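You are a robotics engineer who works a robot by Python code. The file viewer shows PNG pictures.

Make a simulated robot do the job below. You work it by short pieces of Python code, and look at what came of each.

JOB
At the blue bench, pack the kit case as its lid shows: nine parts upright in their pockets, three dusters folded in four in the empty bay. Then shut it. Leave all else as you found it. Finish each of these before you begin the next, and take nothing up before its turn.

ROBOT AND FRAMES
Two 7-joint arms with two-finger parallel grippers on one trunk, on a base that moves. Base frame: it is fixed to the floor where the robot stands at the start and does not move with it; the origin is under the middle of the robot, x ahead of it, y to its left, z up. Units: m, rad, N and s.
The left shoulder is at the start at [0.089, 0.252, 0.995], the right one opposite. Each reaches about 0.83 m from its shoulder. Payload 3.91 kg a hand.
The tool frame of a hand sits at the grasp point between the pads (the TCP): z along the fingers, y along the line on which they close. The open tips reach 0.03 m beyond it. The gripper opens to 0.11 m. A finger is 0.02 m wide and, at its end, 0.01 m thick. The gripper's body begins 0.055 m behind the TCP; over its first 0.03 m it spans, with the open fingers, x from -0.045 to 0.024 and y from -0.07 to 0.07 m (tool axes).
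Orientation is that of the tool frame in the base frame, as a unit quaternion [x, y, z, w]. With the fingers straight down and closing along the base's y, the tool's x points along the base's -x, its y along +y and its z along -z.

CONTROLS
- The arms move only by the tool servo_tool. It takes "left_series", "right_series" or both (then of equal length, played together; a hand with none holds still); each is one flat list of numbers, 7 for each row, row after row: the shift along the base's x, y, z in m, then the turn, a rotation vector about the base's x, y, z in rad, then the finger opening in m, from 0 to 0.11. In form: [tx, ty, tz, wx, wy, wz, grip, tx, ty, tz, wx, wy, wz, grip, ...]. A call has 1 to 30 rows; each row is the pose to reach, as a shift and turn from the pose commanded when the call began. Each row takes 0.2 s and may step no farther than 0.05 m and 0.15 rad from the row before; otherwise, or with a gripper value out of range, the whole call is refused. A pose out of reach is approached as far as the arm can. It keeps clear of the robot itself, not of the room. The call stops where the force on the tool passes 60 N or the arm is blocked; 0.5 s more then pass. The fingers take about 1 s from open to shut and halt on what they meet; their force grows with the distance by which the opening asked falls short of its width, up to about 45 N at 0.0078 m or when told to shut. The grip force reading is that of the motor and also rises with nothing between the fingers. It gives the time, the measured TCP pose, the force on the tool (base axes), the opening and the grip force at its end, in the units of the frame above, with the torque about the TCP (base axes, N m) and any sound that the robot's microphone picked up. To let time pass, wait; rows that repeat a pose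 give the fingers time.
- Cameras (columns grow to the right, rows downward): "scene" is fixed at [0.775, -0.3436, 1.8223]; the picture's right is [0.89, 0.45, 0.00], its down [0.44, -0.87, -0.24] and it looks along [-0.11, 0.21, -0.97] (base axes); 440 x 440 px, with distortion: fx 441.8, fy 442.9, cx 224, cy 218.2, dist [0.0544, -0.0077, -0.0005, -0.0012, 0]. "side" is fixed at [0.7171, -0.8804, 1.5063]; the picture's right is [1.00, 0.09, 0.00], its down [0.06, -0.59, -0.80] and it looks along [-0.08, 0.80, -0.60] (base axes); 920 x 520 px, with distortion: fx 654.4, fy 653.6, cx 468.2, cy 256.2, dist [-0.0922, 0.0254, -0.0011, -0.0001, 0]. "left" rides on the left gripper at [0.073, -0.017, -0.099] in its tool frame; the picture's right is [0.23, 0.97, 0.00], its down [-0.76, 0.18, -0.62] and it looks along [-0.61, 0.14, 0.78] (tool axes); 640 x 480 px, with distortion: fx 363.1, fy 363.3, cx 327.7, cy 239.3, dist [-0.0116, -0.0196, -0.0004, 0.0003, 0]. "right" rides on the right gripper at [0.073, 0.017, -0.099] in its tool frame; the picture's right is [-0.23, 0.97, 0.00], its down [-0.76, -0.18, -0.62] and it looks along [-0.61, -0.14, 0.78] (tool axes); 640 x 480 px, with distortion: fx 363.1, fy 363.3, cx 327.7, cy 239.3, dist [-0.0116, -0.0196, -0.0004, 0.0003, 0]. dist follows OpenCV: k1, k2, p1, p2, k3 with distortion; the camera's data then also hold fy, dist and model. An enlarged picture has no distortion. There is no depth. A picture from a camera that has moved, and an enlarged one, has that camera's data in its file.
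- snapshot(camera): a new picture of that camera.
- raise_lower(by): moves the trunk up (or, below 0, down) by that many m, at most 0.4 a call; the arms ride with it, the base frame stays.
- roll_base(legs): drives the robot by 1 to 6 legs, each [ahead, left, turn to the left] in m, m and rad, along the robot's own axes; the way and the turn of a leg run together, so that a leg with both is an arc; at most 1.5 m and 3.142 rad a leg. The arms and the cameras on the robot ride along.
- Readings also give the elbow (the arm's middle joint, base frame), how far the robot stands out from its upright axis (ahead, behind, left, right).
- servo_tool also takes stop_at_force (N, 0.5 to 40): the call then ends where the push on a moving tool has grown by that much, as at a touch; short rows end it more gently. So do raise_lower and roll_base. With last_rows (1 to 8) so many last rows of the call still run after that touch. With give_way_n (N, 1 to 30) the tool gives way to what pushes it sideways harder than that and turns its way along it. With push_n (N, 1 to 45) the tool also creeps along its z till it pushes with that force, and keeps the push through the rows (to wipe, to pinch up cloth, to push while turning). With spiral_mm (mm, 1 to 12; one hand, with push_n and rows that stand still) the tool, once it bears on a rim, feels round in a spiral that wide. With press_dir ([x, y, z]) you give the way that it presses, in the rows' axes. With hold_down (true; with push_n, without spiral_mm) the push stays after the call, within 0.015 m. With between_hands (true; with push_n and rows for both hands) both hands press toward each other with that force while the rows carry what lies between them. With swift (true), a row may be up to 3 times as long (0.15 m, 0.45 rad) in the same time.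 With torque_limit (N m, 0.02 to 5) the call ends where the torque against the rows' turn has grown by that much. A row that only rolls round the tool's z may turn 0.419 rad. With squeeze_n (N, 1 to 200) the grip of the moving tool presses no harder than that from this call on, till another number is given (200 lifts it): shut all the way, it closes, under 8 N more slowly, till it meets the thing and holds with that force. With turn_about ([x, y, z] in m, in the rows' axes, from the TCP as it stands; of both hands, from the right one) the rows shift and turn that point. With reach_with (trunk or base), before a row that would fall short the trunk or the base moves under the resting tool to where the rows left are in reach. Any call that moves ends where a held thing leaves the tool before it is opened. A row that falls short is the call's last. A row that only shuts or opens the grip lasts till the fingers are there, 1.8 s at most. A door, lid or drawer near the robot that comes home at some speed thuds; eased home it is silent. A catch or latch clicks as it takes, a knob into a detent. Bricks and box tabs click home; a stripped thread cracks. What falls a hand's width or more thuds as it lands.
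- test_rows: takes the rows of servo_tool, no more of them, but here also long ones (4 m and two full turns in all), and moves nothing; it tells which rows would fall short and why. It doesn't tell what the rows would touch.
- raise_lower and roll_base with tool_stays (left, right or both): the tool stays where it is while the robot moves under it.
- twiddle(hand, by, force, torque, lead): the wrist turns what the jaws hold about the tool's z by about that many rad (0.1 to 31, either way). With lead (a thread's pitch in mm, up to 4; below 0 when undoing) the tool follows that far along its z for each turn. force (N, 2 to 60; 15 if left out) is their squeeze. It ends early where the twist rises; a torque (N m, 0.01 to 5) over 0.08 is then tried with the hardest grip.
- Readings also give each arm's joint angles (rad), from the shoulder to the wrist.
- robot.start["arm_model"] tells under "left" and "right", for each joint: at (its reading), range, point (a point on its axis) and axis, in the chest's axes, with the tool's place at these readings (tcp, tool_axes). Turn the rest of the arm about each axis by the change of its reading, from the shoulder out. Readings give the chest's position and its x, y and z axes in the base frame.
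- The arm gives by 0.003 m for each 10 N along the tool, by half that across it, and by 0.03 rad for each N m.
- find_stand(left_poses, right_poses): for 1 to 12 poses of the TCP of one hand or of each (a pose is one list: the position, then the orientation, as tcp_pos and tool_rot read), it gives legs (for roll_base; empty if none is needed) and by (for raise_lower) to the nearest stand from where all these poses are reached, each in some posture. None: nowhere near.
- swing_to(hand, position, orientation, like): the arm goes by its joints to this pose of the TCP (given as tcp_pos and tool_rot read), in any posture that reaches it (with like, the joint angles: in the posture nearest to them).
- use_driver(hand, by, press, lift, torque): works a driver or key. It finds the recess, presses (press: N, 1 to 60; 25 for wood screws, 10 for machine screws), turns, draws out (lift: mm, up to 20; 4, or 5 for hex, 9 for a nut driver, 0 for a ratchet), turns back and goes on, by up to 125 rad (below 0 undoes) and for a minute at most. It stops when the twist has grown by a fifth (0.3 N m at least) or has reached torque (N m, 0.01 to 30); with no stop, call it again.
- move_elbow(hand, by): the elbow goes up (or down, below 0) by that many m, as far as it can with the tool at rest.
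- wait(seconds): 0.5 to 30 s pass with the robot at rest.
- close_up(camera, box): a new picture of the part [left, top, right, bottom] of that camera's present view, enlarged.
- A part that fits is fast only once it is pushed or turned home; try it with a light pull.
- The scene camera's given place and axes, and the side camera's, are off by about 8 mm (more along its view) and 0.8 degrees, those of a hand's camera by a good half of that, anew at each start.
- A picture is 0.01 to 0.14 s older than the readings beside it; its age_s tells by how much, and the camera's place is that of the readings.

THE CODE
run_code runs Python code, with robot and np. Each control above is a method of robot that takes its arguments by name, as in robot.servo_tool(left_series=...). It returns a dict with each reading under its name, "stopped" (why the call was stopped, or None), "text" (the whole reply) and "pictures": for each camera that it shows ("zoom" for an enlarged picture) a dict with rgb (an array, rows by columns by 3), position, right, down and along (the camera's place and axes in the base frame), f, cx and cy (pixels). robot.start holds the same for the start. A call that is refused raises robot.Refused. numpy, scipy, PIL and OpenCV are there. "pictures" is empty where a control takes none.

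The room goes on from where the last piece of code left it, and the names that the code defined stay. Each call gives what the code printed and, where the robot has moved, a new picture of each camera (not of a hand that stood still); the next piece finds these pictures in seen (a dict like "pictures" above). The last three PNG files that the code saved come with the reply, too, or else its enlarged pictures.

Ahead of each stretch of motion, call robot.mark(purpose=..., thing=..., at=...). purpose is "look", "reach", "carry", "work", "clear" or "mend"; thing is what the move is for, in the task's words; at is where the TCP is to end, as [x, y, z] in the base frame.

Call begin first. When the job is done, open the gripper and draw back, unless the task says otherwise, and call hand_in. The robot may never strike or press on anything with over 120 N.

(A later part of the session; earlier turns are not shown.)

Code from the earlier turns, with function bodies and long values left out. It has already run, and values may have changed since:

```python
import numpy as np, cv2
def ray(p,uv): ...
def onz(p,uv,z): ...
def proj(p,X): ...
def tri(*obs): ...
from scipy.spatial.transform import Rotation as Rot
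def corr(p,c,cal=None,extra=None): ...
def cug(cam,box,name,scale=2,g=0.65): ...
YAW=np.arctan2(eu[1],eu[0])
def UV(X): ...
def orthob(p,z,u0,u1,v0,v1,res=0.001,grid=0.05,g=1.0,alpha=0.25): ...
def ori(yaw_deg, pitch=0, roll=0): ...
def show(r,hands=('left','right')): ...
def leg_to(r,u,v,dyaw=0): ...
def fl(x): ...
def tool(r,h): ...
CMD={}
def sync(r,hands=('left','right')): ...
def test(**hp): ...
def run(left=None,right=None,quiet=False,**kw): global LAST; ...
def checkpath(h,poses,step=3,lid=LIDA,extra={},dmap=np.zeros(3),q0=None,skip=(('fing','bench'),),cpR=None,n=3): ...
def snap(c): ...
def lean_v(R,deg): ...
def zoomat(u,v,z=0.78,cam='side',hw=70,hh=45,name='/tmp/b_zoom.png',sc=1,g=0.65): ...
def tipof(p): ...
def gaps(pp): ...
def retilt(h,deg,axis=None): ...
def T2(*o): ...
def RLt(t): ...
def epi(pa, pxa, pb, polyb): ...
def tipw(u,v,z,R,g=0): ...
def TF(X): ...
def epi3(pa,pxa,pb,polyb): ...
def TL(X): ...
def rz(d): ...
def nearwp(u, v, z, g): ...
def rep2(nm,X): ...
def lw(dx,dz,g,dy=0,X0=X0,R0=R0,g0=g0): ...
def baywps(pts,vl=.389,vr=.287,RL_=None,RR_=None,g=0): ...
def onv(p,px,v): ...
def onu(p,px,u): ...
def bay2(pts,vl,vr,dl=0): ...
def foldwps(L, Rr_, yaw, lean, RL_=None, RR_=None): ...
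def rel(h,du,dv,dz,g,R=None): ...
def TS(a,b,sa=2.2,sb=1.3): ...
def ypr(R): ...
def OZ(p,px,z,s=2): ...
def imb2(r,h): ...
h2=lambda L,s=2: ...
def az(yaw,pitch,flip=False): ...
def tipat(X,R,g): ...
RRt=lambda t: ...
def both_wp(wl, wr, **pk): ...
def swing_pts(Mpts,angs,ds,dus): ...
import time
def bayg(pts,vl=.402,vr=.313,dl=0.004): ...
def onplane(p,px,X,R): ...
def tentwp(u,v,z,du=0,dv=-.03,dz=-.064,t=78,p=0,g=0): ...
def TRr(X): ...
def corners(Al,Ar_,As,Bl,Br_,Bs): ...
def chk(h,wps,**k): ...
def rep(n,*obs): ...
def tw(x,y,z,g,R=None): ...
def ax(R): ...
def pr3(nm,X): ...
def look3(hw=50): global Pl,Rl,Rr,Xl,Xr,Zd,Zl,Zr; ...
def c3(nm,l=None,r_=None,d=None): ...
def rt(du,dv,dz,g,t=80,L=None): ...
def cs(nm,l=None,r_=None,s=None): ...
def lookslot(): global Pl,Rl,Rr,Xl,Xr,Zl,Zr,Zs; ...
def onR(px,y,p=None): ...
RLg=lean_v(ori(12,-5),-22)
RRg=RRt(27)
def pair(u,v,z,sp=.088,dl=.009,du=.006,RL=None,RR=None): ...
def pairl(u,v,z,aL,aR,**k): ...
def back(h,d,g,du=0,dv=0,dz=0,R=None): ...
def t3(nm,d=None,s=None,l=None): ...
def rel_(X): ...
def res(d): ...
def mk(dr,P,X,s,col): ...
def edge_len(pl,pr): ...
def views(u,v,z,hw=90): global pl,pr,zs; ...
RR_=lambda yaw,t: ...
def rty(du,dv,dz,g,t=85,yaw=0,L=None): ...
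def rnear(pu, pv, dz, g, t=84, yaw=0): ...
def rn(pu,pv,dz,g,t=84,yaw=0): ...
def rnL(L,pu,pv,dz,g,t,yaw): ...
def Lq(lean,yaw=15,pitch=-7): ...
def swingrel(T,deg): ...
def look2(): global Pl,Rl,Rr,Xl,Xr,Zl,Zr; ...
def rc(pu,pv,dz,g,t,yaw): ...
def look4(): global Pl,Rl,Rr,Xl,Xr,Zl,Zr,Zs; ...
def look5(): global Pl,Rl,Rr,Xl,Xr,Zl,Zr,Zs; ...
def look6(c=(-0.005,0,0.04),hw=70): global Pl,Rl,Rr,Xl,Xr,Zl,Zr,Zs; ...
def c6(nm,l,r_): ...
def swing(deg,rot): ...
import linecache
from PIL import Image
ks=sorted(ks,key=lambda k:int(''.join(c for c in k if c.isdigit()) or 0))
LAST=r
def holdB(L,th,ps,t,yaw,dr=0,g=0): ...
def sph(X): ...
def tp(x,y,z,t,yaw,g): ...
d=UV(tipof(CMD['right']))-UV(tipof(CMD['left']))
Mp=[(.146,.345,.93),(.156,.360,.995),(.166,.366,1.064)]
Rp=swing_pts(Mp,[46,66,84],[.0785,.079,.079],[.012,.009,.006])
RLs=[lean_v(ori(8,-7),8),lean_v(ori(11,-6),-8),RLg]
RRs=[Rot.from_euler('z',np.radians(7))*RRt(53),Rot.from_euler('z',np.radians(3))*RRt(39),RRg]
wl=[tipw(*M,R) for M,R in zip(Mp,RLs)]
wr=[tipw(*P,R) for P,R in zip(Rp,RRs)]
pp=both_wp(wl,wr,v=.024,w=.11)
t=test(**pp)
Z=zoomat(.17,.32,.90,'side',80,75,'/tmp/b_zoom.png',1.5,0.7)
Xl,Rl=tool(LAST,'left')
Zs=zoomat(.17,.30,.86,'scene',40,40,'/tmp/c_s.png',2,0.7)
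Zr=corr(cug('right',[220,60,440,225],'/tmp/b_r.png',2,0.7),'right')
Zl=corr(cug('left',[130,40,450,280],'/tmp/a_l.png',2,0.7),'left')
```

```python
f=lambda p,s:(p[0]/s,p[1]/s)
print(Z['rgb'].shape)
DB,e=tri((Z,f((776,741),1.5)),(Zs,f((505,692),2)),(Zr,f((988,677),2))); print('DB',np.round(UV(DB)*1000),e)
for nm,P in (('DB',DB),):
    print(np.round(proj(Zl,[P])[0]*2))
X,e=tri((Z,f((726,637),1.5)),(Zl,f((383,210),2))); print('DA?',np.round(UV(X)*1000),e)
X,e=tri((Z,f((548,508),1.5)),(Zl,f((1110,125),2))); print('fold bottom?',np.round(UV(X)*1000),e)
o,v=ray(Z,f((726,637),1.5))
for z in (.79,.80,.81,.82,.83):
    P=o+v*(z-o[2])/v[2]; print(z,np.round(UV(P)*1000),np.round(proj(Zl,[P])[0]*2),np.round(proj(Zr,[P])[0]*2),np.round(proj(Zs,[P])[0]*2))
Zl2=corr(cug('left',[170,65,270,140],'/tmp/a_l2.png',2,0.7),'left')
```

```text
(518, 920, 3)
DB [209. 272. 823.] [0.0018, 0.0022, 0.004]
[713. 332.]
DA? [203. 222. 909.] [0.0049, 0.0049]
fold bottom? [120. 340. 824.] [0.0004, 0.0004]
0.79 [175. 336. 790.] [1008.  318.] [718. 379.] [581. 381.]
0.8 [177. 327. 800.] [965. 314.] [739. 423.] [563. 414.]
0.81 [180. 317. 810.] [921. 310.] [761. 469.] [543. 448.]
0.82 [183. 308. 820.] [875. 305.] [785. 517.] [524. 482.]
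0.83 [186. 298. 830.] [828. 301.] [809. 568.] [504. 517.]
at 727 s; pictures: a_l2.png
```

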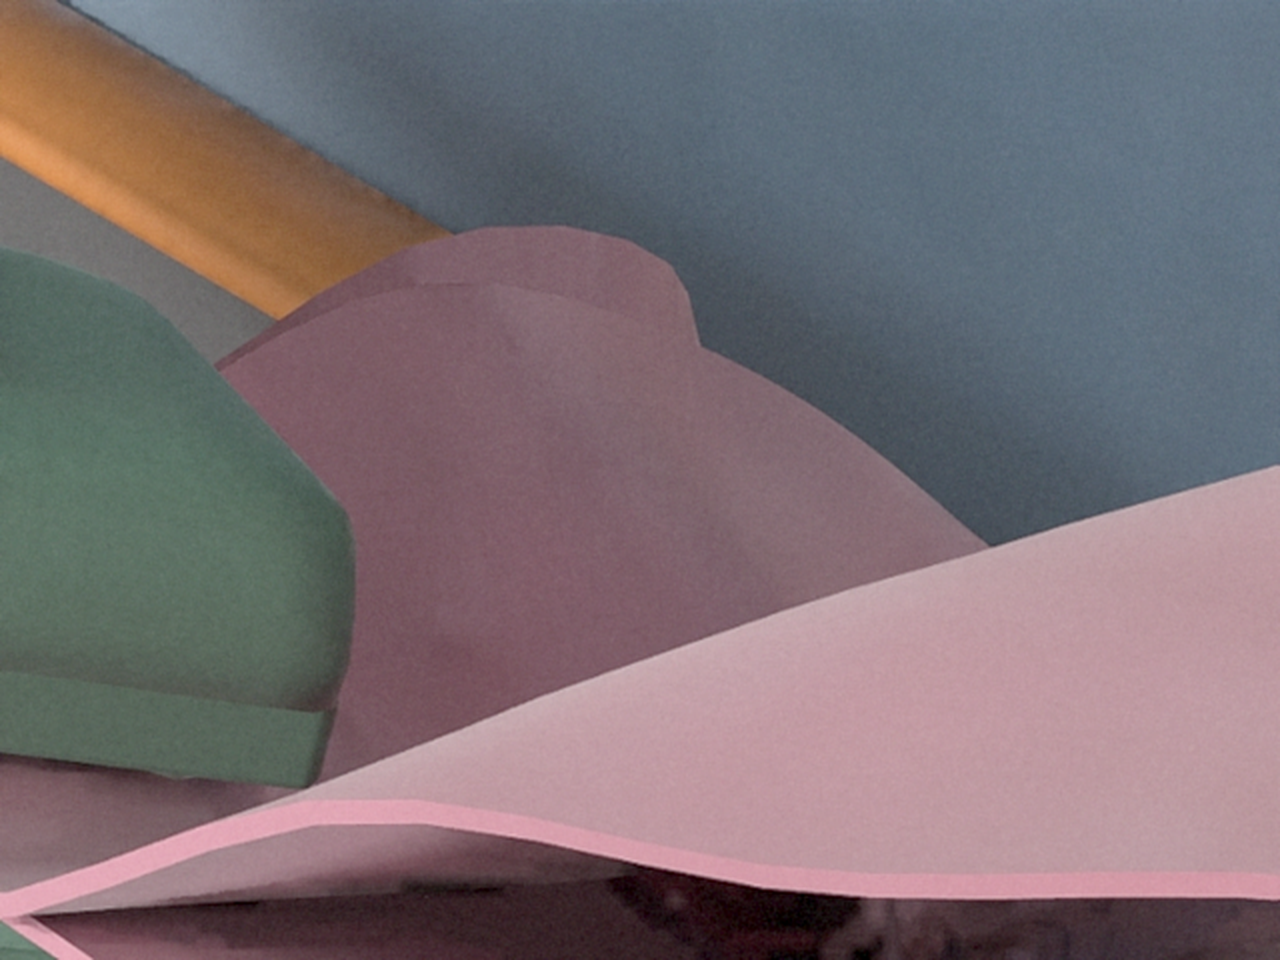

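```python
SP=.0752
robot.mark(purpose='work',thing='smooth the pink duster over the bench edge',at=fl(pair(-.042,.402,.86,sp=SP)[1][0]))
leg=leg_to(LAST,-.41,.483); print(leg)
r=robot.roll_base(legs=[leg]); sync(r); LAST=r; show(r,['left','right']); print(np.round(UV(np.array(list(r['robot x, y, heading'][:2])+[0])),3), r['robot x, y, heading'][2]-YAW)
for h in CMD: print(h,np.round(UV(tipof(CMD[h]))*1000),CMD[h][2])
assert r['stopped'] is None
P_=[pair(-.052,.408,1.05,sp=SP),pair(-.066,.402,.98,sp=SP),pair(-.046,.402,.86,sp=SP)]
pp=both_wp([p[0] for p in P_],[p[1] for p in P_],v=0.02,w=0.1)
print(len(pp['left']),gaps(pp)[::3]); t=test(**pp); print(t)
checkpath('left',pp['left'],step=6,n=2); checkpath('right',pp['right'],step=6,n=2)
time.sleep(1)
Z=zoomat(.0,.38,.88,'side',80,70,'/tmp/b_zoom.png',1.3,0.7)
```

```text
[-0.1600442581013853, 0.059478595960200546, 9.860325971985939e-05]
t=728.9 stopped=None
  left uvz [  10.7  433.  1089.5] ypr [  8.9  -9.  -22. ] w 0.0018 gf 44.8 F [-2.8, -5.0, 0.0] q [ 2.34  0.3  -1.35  1.75 -1.17  1.41 -1.44] el [-0.02  0.8   1.18]
  right uvz [  15.7  335.1 1079.4] ypr [-89.9 -26.9   0.3] w 0.0021 gf 41.4 F [0.9, 5.2, 0.9] q [ 2.02  0.82 -0.97  2.07 -1.22  1.62 -0.24] el [-0.09  0.    1.1 ]
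[-0.404  0.479  0.   ] 0.0029013967402801433
left [   8.  423. 1065.] 0.0
right [  16.  347. 1056.] 0.0
15 [(36, 76), (35, 76), (35, 75), (35, 75), (35, 75)]
every row is in reach
0 [  -1.  430. 1087.] e0.000 m0.61 el [-0.02  0.8   1.18] [('elbow-shelf', 293), ('upper-shelf', 298)]
6 [ -61.  413. 1016.] e0.000 m0.49 el [-0.01  0.79  1.16] [('body-bench', 282), ('elbow-shelf', 288)]
12 [-47. 412. 906.] e0.000 m0.49 el [-0.01  0.79  1.1 ] [('body-bench', 171), ('fore-bench', 258)]
14 [-44. 412. 884.] e0.000 m0.50 el [-0.01  0.79  1.09] [('body-bench', 148), ('cam-bench', 237)]
0 [   4.  332. 1077.] e0.000 m0.40 el [-0.09 -0.    1.09] [('elbow-bench', 279), ('upper-bench', 284)]
6 [ -57.  316. 1007.] e0.000 m0.10 el [-0.14 -0.05  1.07] [('elbow-bench', 273), ('body-bench', 274)]
12 [-44. 315. 896.] e0.000 m0.12 el [-0.16 -0.05  1.02] [('body-bench', 163), ('fore-bench', 235)]
14 [-40. 315. 874.] e0.000 m0.14 el [-0.17 -0.05  1.01] [('body-bench', 141), ('fore-bench', 218)]
at 730 s; pictures: scene, right, left, side, b_zoom.png
```

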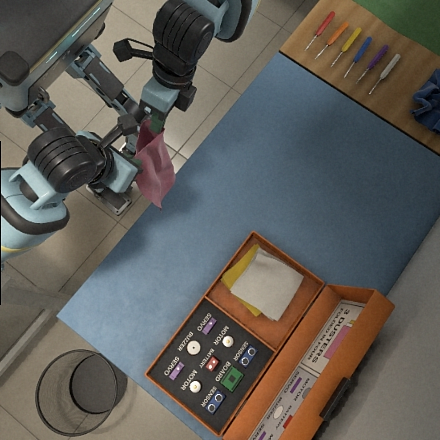

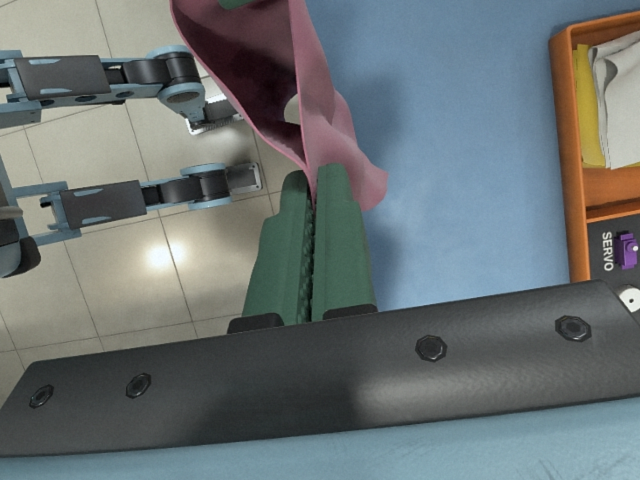

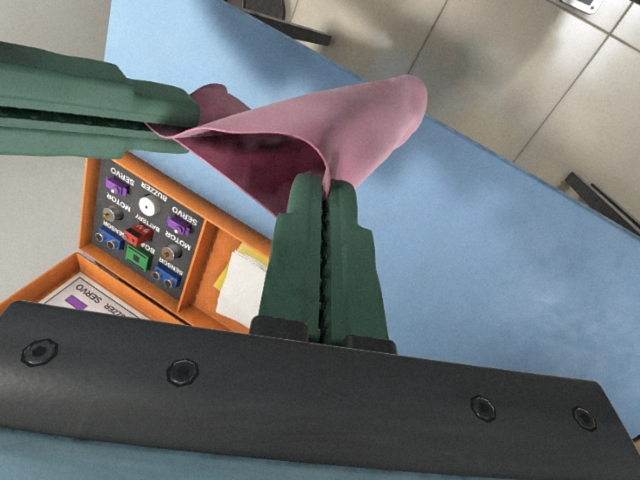

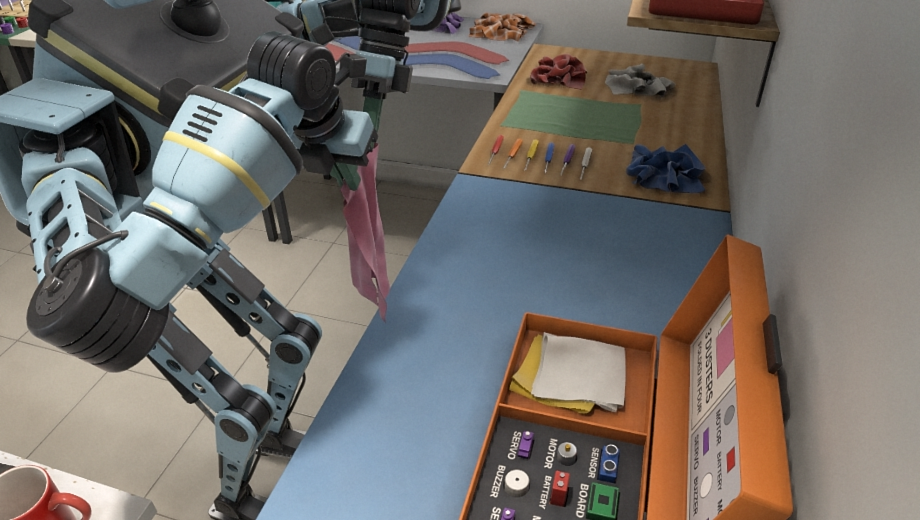

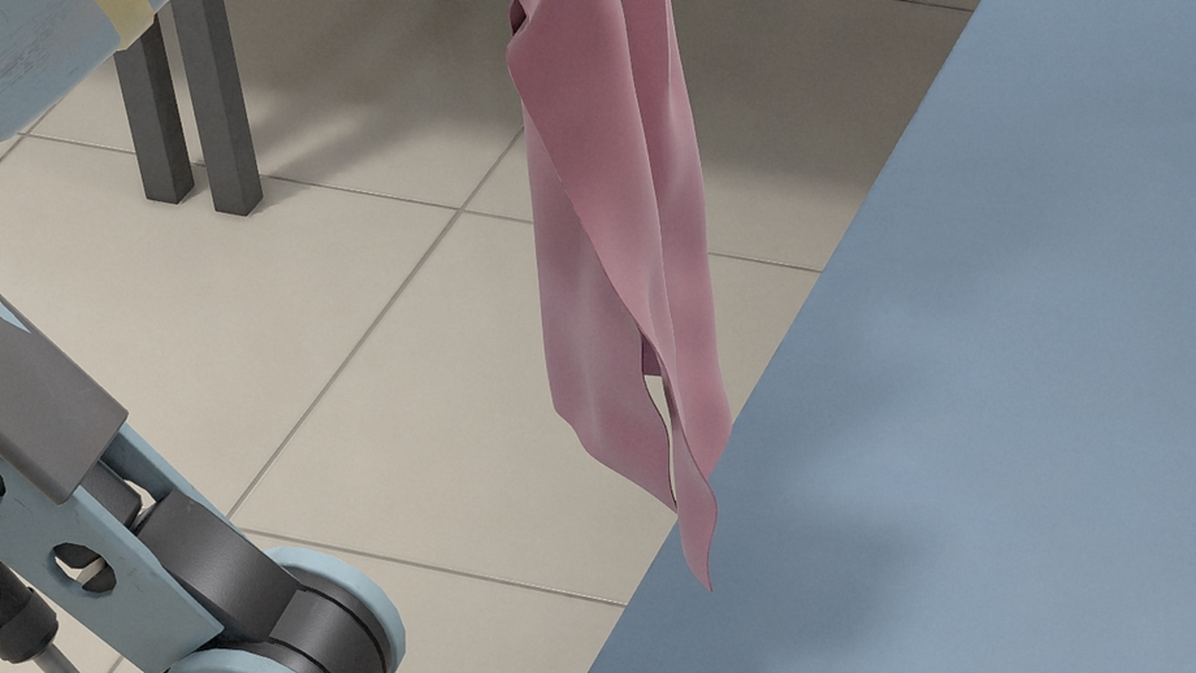

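```python
P_=[pair(-.056,.408,1.052,sp=SP),pair(-.068,.402,.99,sp=SP),pair(-.046,.402,.86,sp=SP)]
pp=both_wp([p[0] for p in P_],[p[1] for p in P_],v=0.017,w=0.1)
print(len(pp['left'])); t=test(**pp); print(t); assert 'every row' in t
r=run(**pp); time.sleep(1.5)
Z=zoomat(-.02,.34,.76,'side',90,75,'/tmp/b_zoom.png',1.3,0.7)
```

```text
17
every row is in reach
t=733.8 stopped=None
  left uvz [-43.6 411.2 885. ] ypr [  9.3  -9.3 -22.1] w 0.0018 gf 45.5 F [-2.4, -3.1, 0.4] q [ 2.08  0.27 -1.67  2.01 -1.61  1.07 -1.22] el [-0.01  0.79  1.09]
  right uvz [-39.8 315.6 875. ] ypr [-90.2 -26.8   0.2] w 0.0021 gf 41.1 F [0.5, 3.1, 0.4] q [ 1.54  1.06 -1.14  2.38 -1.65  1.27 -0.34] el [-0.17 -0.05  1.01]
   > left joints allow a turn about the tool's z of: [1.745, -4.189] | right joints allow a turn about the tool's z of: [3.316, -2.618]
at 735 s; pictures: scene, right, left, side, b_zoom.png
```

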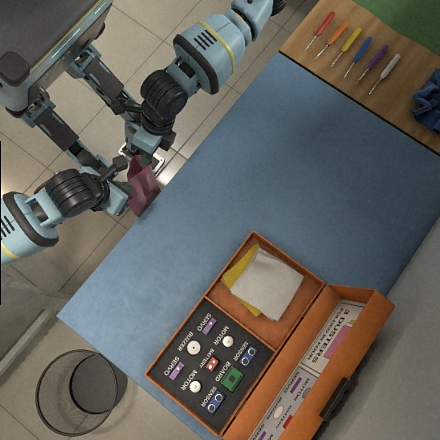

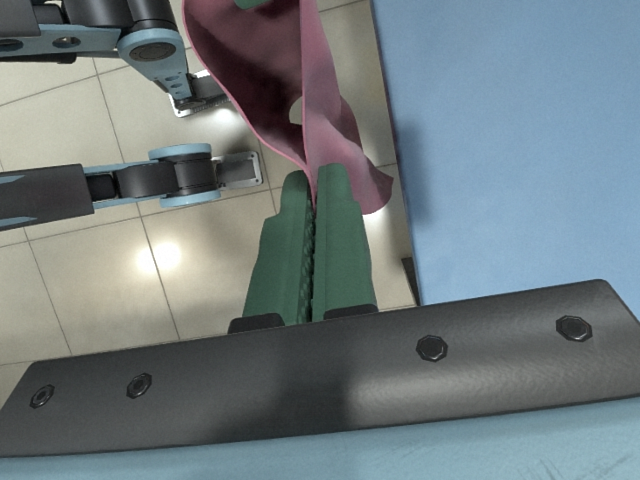

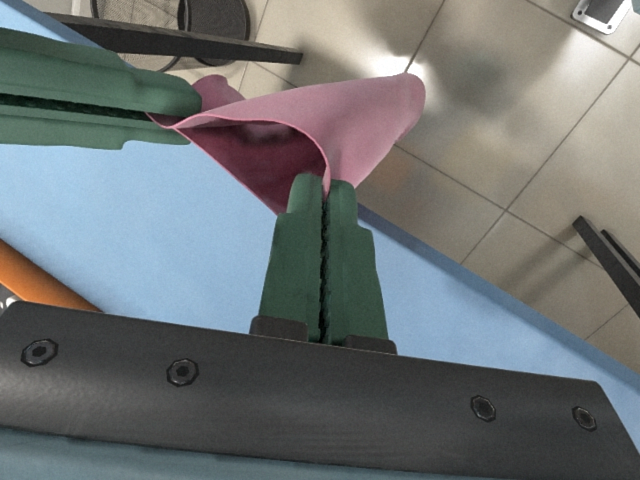

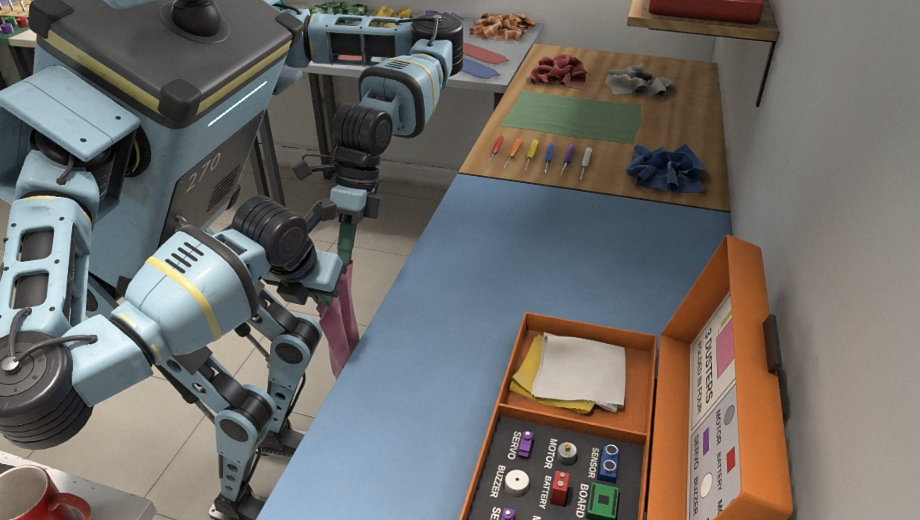

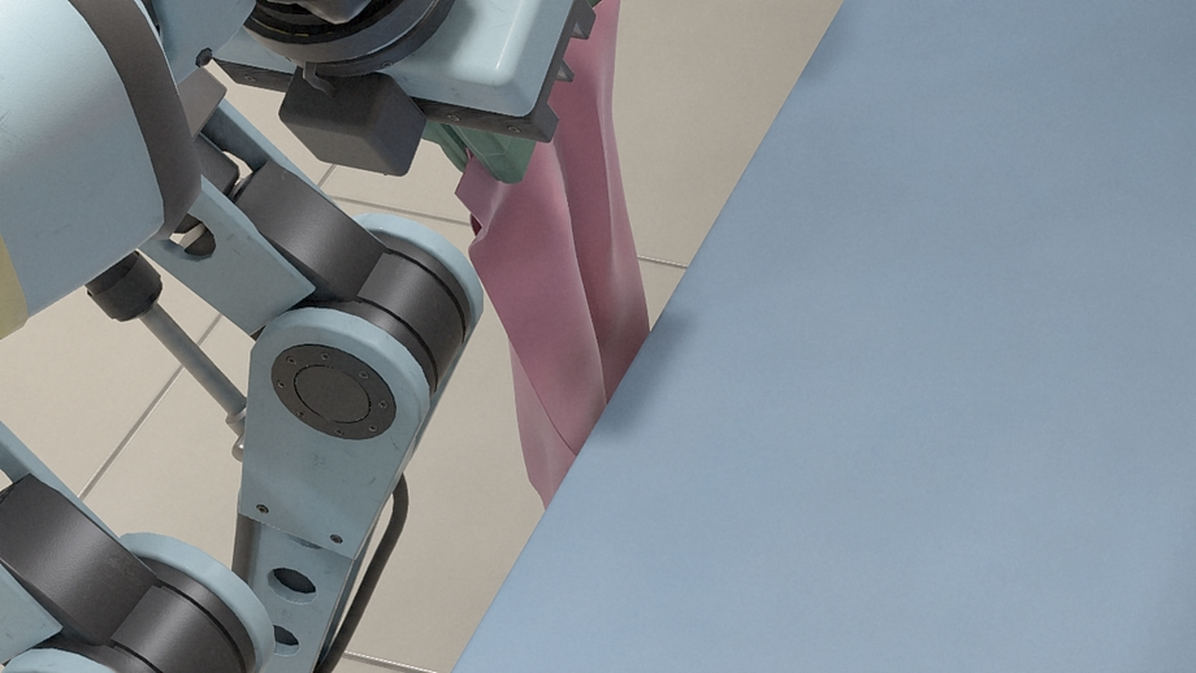

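```python
SP=.0725
P_=[pair(-.028,.402,.83,sp=SP),pair(.01,.402,.818,sp=SP),pair(.075,.402,.818,sp=SP),pair(.095,.402,.835,sp=SP)]
pp=both_wp([p[0] for p in P_],[p[1] for p in P_],v=0.016,w=0.1)
print(len(pp['left']),gaps(pp)[::3]); t=test(**pp); print(t); assert 'every row' in t
robot.mark(purpose='work',thing='smooth the pink duster over the bench edge',at=fl(pp['right'][-1][0]))
r=run(**pp); time.sleep(1)
Z=zoomat(.01,.34,.76,'side',75,62,'/tmp/b_zoom.png',1.3,0.7)
Zs=zoomat(.02,.35,.78,'scene',50,50,'/tmp/c_s.png',2,0.7)
```

```text
12 [(35, 75), (33, 73), (33, 73), (33, 73)]
every row is in reach
t=737.5 stopped=None
  left uvz [ 97.7 411.9 858.9] ypr [  9.3  -9.3 -21.7] w 0.0018 gf 45.6 F [-1.6, -0.9, 0.3] q [ 2.    0.2  -1.63  1.47 -1.44  1.13 -1.73] el [-0.    0.77  1.06]
  right uvz [102.  318.  849.2] ypr [-90.1 -27.1  -0.2] w 0.0021 gf 40.9 F [-0.9, 0.6, 0.3] q [ 1.61  0.81 -1.16  1.82 -1.59  1.31 -0.67] el [-0.11  0.01  0.99]
   > left joints allow a turn about the tool's z of: [1.222, -5.411] | right joints allow a turn about the tool's z of: [3.665, -2.269]
at 738 s; pictures: scene, right, left, side, b_zoom.png, c_s.png
```

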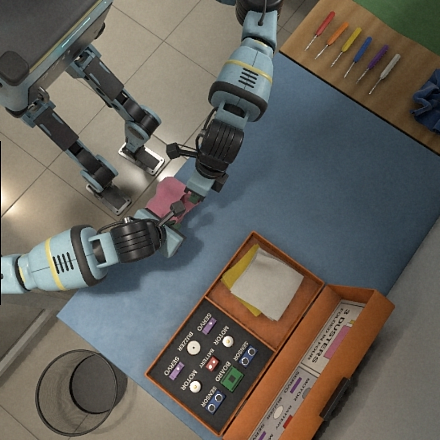

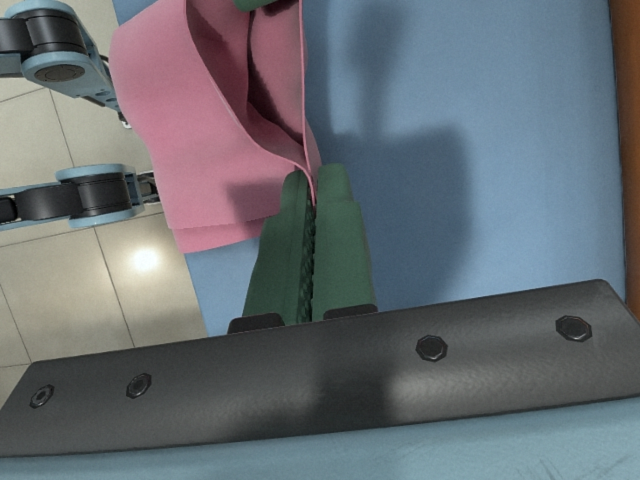

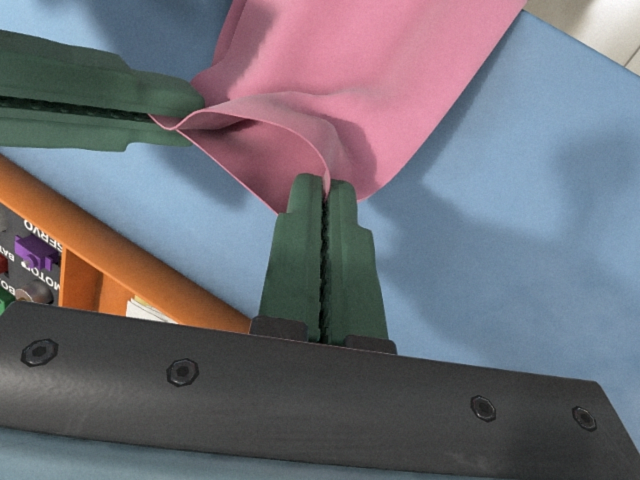

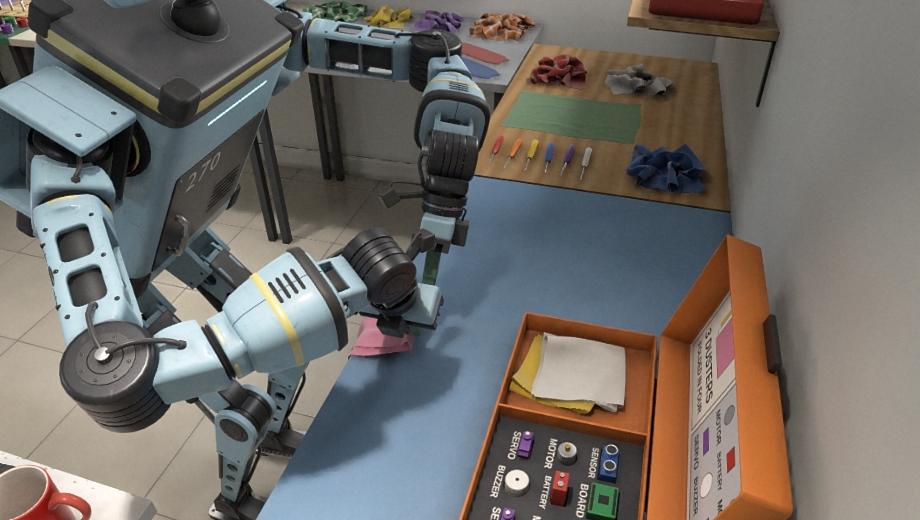

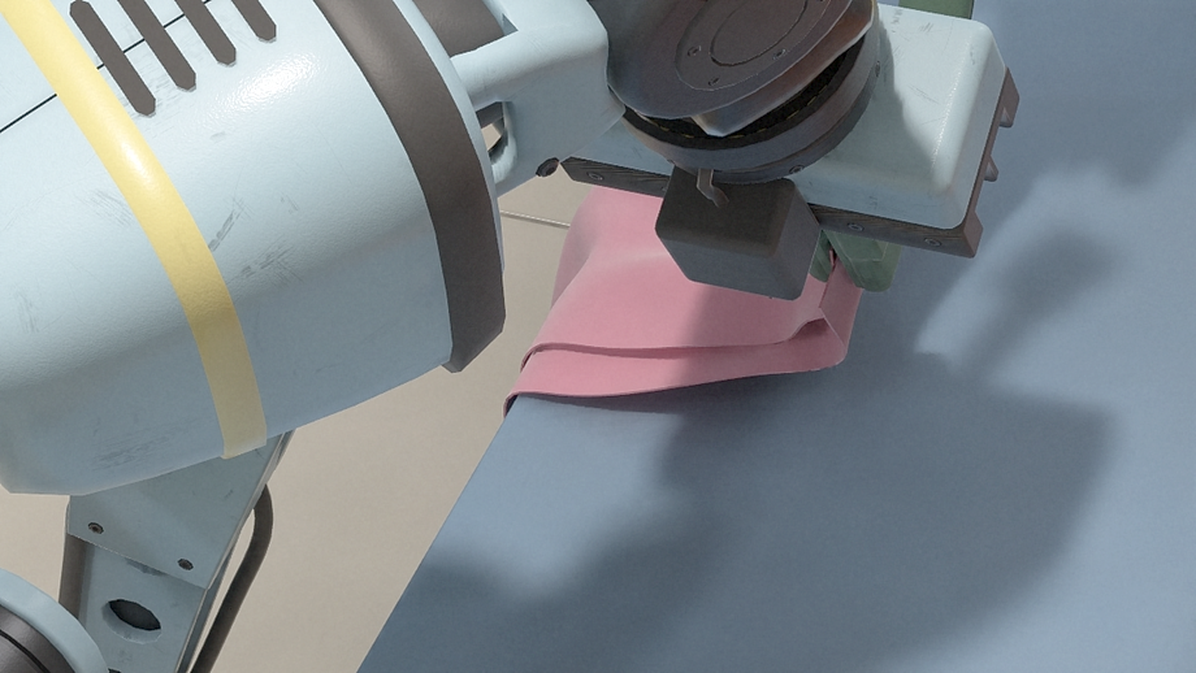

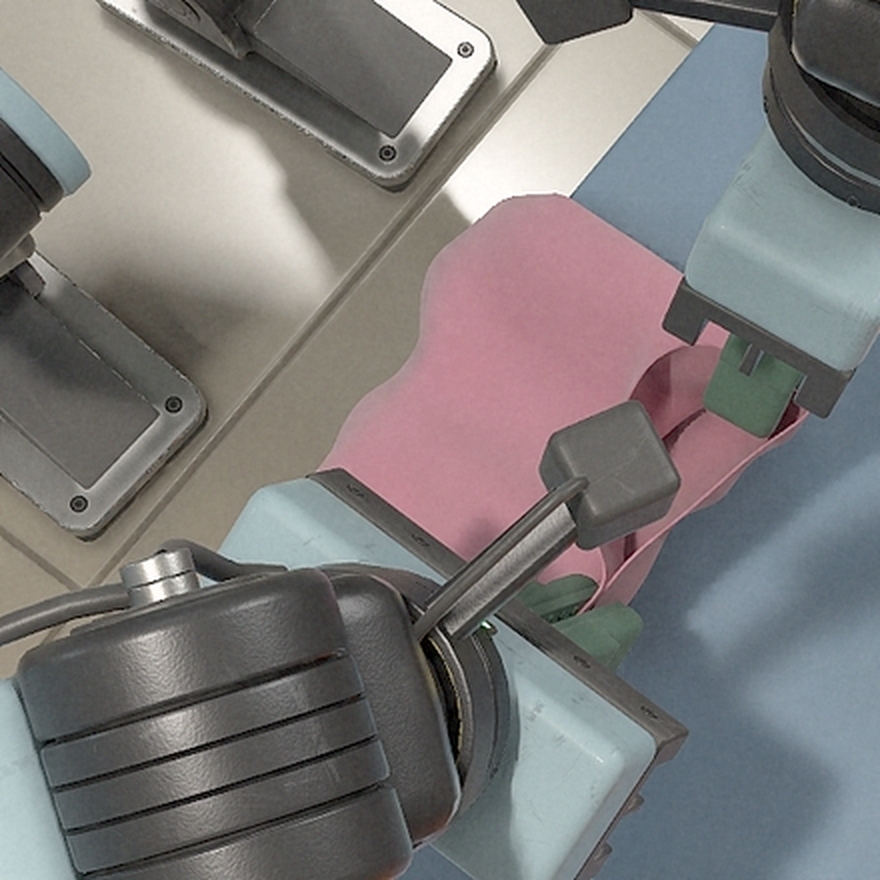

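```python
robot.mark(purpose='carry',thing='pink duster to the bay',at=fl(pair(.25,.402,.835,sp=SP)[1][0]))
leg=leg_to(LAST,-.245,.487); print(leg)
r=robot.roll_base(legs=[leg]); sync(r); LAST=r; show(r,['left','right']); print(np.round(UV(np.array(list(r['robot x, y, heading'][:2])+[0])),3), r['robot x, y, heading'][2]-YAW)
for h in CMD: print(h,np.round(UV(tipof(CMD[h]))*1000),CMD[h][2])
time.sleep(1)
Z=zoomat(.12,.34,.78,'side',85,62,'/tmp/b_zoom.png',1.3,0.7)
Zs=zoomat(.12,.35,.78,'scene',60,60,'/tmp/c_s.png',2,0.7)
```

```text
[0.15920021090176859, 0.00782308212715698, -0.0029013967402801433]
t=745.6 stopped=None
  left uvz [259.5 417.3 858.4] ypr [  9.1  -9.2 -21.7] w 0.0018 gf 45.3 F [-1.2, -0.9, 0.5] q [ 2.    0.2  -1.64  1.48 -1.44  1.13 -1.73] el [0.16 0.78 1.06]
  right uvz [263.8 323.7 848.9] ypr [-90.4 -27.1  -0.2] w 0.0021 gf 41.3 F [-0.6, 0.8, 0.3] q [ 1.61  0.81 -1.16  1.82 -1.59  1.31 -0.67] el [0.06 0.01 0.99]
[-0.24   0.486  0.   ] -0.007098603259719866
left [257. 407. 834.] 0.0
right [264. 336. 825.] 0.0
at 746 s; pictures: scene, right, left, side, b_zoom.png, c_s.png
```

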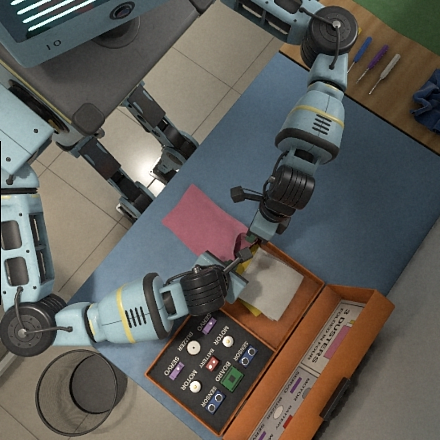

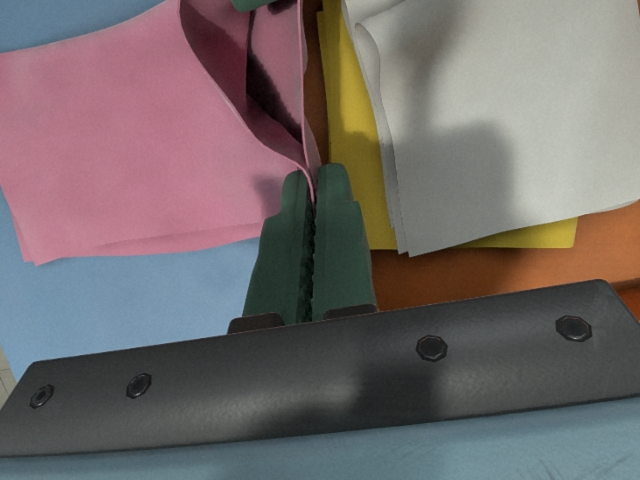

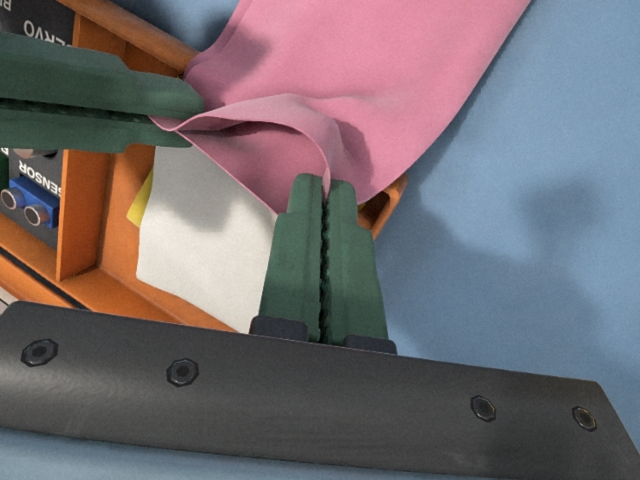

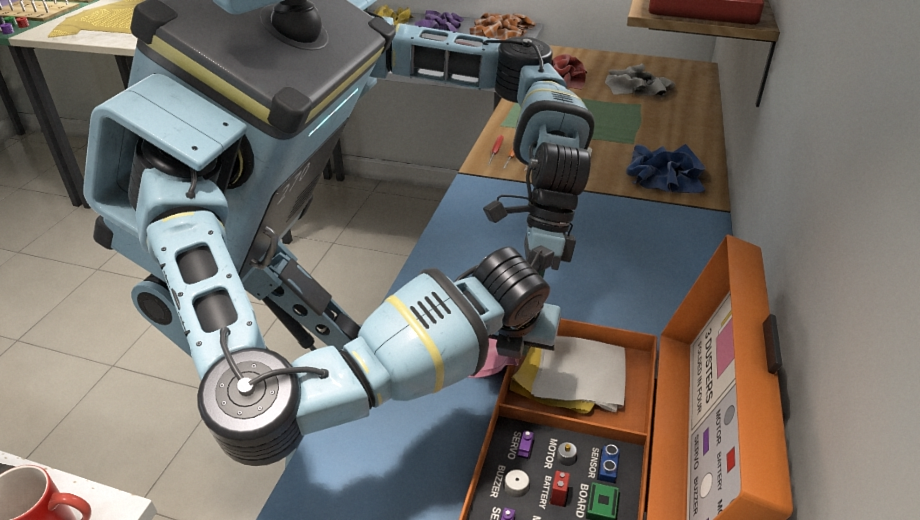

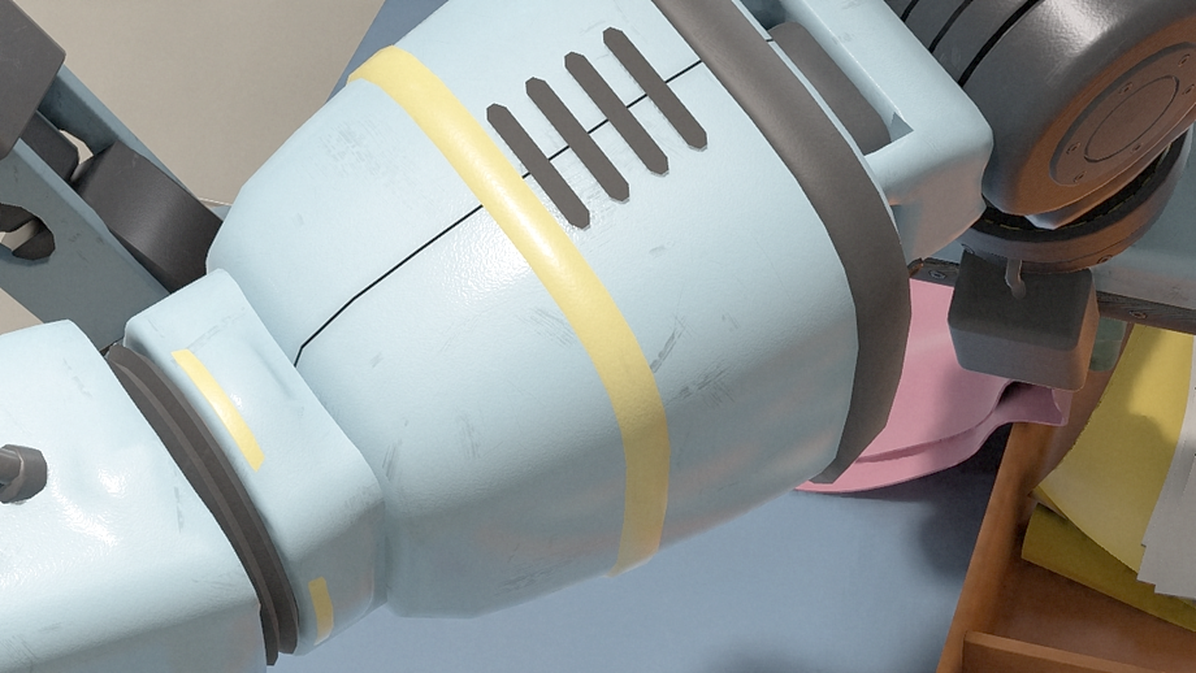

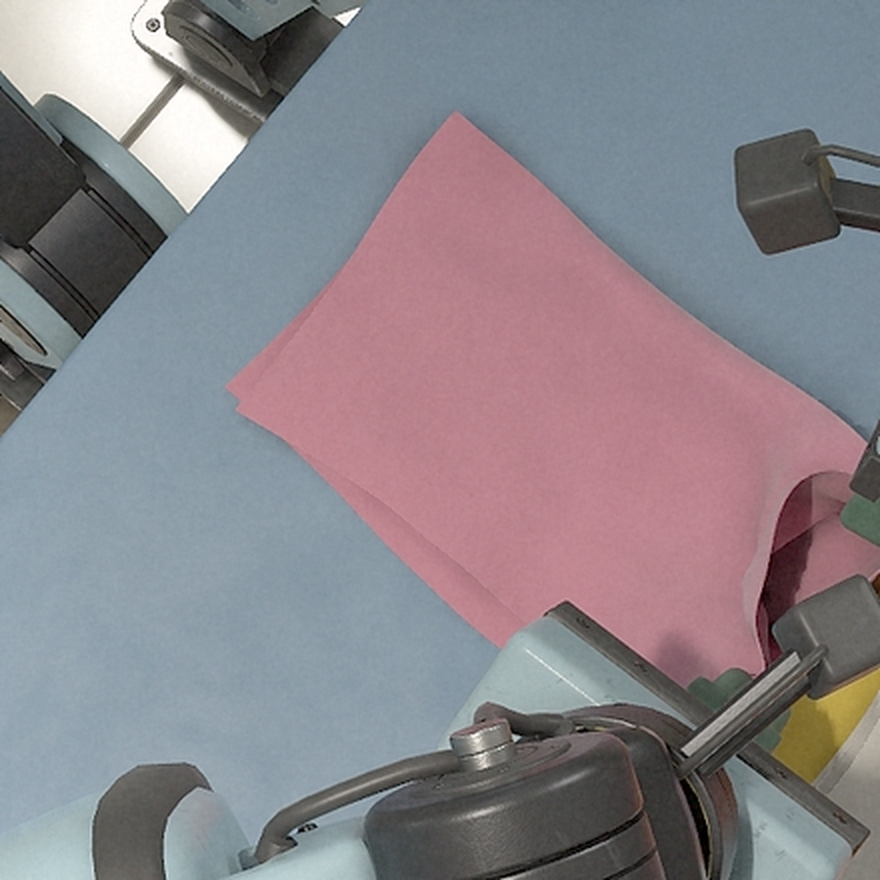

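```python
for nm,p,z in (('fold end',(457,112),.778),('DB',(226,387),.770),('DA',(237,409),.773),('fold mid',(680,305),.785),('fold near',(865,440),.815),('side B',(480,630),.775)):
    print(nm,np.round(UV(onz(Zs,(p[0]/2,p[1]/2),z))*1000))
VV=.392
P_=[pairl(.295,VV+.004,.908,0,0,sp=SP),pairl(.335,VV,.978,4,0,sp=SP),pairl(.378,VV,.966,10,2,sp=SP),pairl(.412,VV,.928,15,4,sp=SP)]
pp=both_wp([p[0] for p in P_],[p[1] for p in P_],v=0.02,w=0.1)
print(len(pp['left']),gaps(pp)[::3]); t=test(**pp); print(t)
checkpath('left',pp['left'],step=40); checkpath('right',pp['right'],step=40)
im=orthob(snap('scene'),.79,.0,.48,.2,.5,res=.0006,g=.7); Image.fromarray(im).save('/tmp/d_o.png')
```

```text
fold end [ 53. 445. 778.]
DB [ 50. 322. 770.]
DA [ 58. 318. 773.]
fold mid [156. 435. 785.]
fold near [236. 428. 815.]
side B [170. 309. 775.]
15 [(32, 72), (33, 73), (34, 73), (35, 73), (36, 73)]
every row is in reach
0 [265. 416. 869.] e0.000 m0.59 el [0.16 0.77 1.07] [('fing-case', 39), ('body-case', 109), ('body-bench', 131)]
14 [408. 402. 952.] e0.000 m0.36 el [0.16 0.7  1.11] [('body-lid', 69), ('fing-lid', 75), ('fing-case', 123)]
0 [269. 322. 860.] e0.000 m0.67 el [0.06 0.01 1.  ] [('fing-case', 29), ('body-case', 88), ('body-bench', 124)]
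14 [416. 308. 942.] e0.000 m0.50 el [0.13 0.1  1.05] [('body-lid', 43), ('fing-lid', 87), ('cam-lid', 89)]
at 746 s; pictures: scene, side, d_o.png
```

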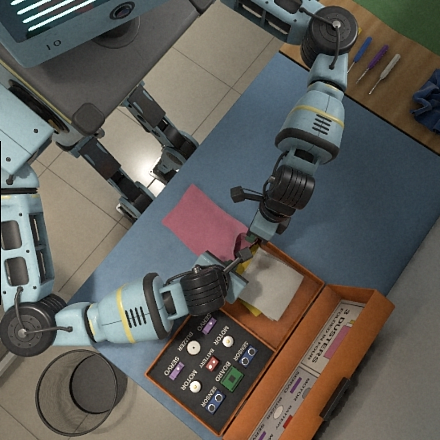

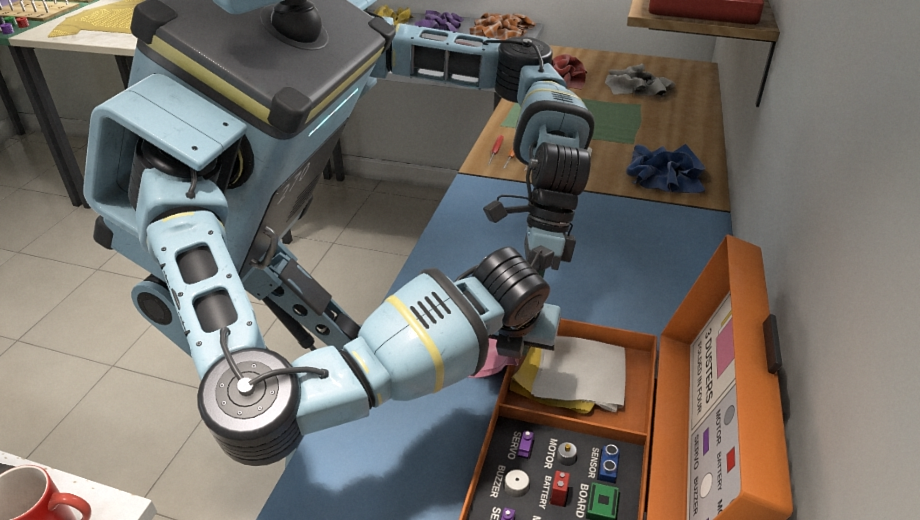

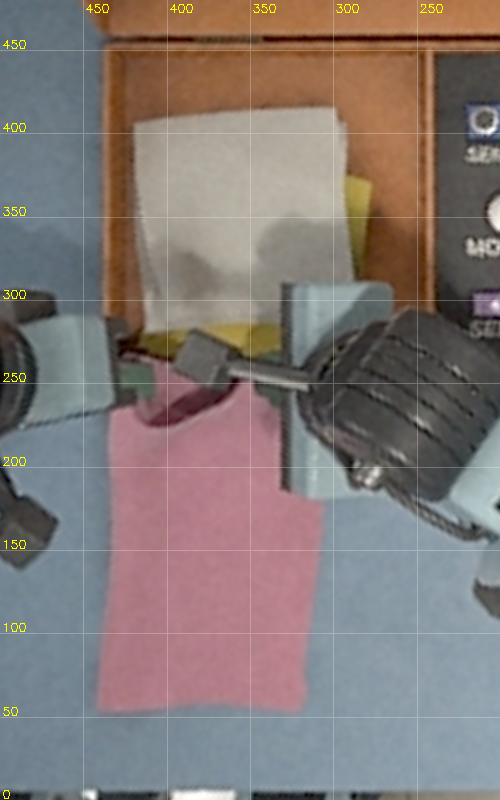

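```python
VV=.383
P_=[pairl(.292,VV-.003,.908,0,0,sp=SP),pairl(.335,VV-.002,.980,4,0,sp=SP),pairl(.378,VV,.966,10,2,sp=SP),pairl(.412,VV,.928,15,4,sp=SP)]
pp=both_wp([p[0] for p in P_],[p[1] for p in P_],v=0.02,w=0.1)
print(len(pp['left']),gaps(pp)[::3]); t=test(**pp); print(t); assert 'every row' in t
checkpath('left',pp['left'],step=40); checkpath('right',pp['right'],step=40)
robot.mark(purpose='carry',thing='pink duster into the bay',at=fl(pp['right'][-1][0]))
r=run(**pp); time.sleep(1.5)
Z=zoomat(.32,.34,.82,'side',80,60,'/tmp/b_zoom.png',1.3,0.7)
Zs=zoomat(.32,.34,.80,'scene',55,55,'/tmp/c_s.png',2,0.7)
```

```text
15 [(32, 72), (33, 73), (34, 73), (35, 73), (36, 73)]
every row is in reach
0 [265. 413. 869.] e0.000 m0.59 el [0.16 0.77 1.07] [('fing-case', 39), ('body-case', 108), ('body-bench', 131)]
14 [408. 393. 952.] e0.000 m0.33 el [0.16 0.69 1.11] [('body-lid', 69), ('fing-lid', 79), ('fing-case', 125)]
0 [269. 320. 860.] e0.000 m0.67 el [0.06 0.01 1.  ] [('fing-case', 29), ('body-case', 88), ('body-bench', 124)]
14 [416. 299. 942.] e0.000 m0.50 el [0.13 0.09 1.05] [('body-lid', 43), ('fing-lid', 87), ('cam-lid', 89)]
t=749.1 stopped=None
  left uvz [407.4 392.6 952.2] ypr [  9.3   5.4 -24. ] w 0.0018 gf 44.7 F [-1.8, -2.5, 0.5] q [ 2.13 -0.08 -1.52  0.79 -1.44  1.22 -2.15] el [0.16 0.68 1.11]
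  right uvz [415.9 298.8 942.1] ypr [-87.7 -26.9   4.4] w 0.0021 gf 41.1 F [0.0, 2.3, 0.4] q [ 1.89  0.52 -1.1   1.11 -1.53  1.52 -1.05] el [0.13 0.09 1.05]
   > left joints allow a turn about the tool's z of: [0.873, -5.236] | right joints allow a turn about the tool's z of: [4.014, -1.92]
at 750 s; pictures: scene, right, left, side, b_zoom.png, c_s.png
```

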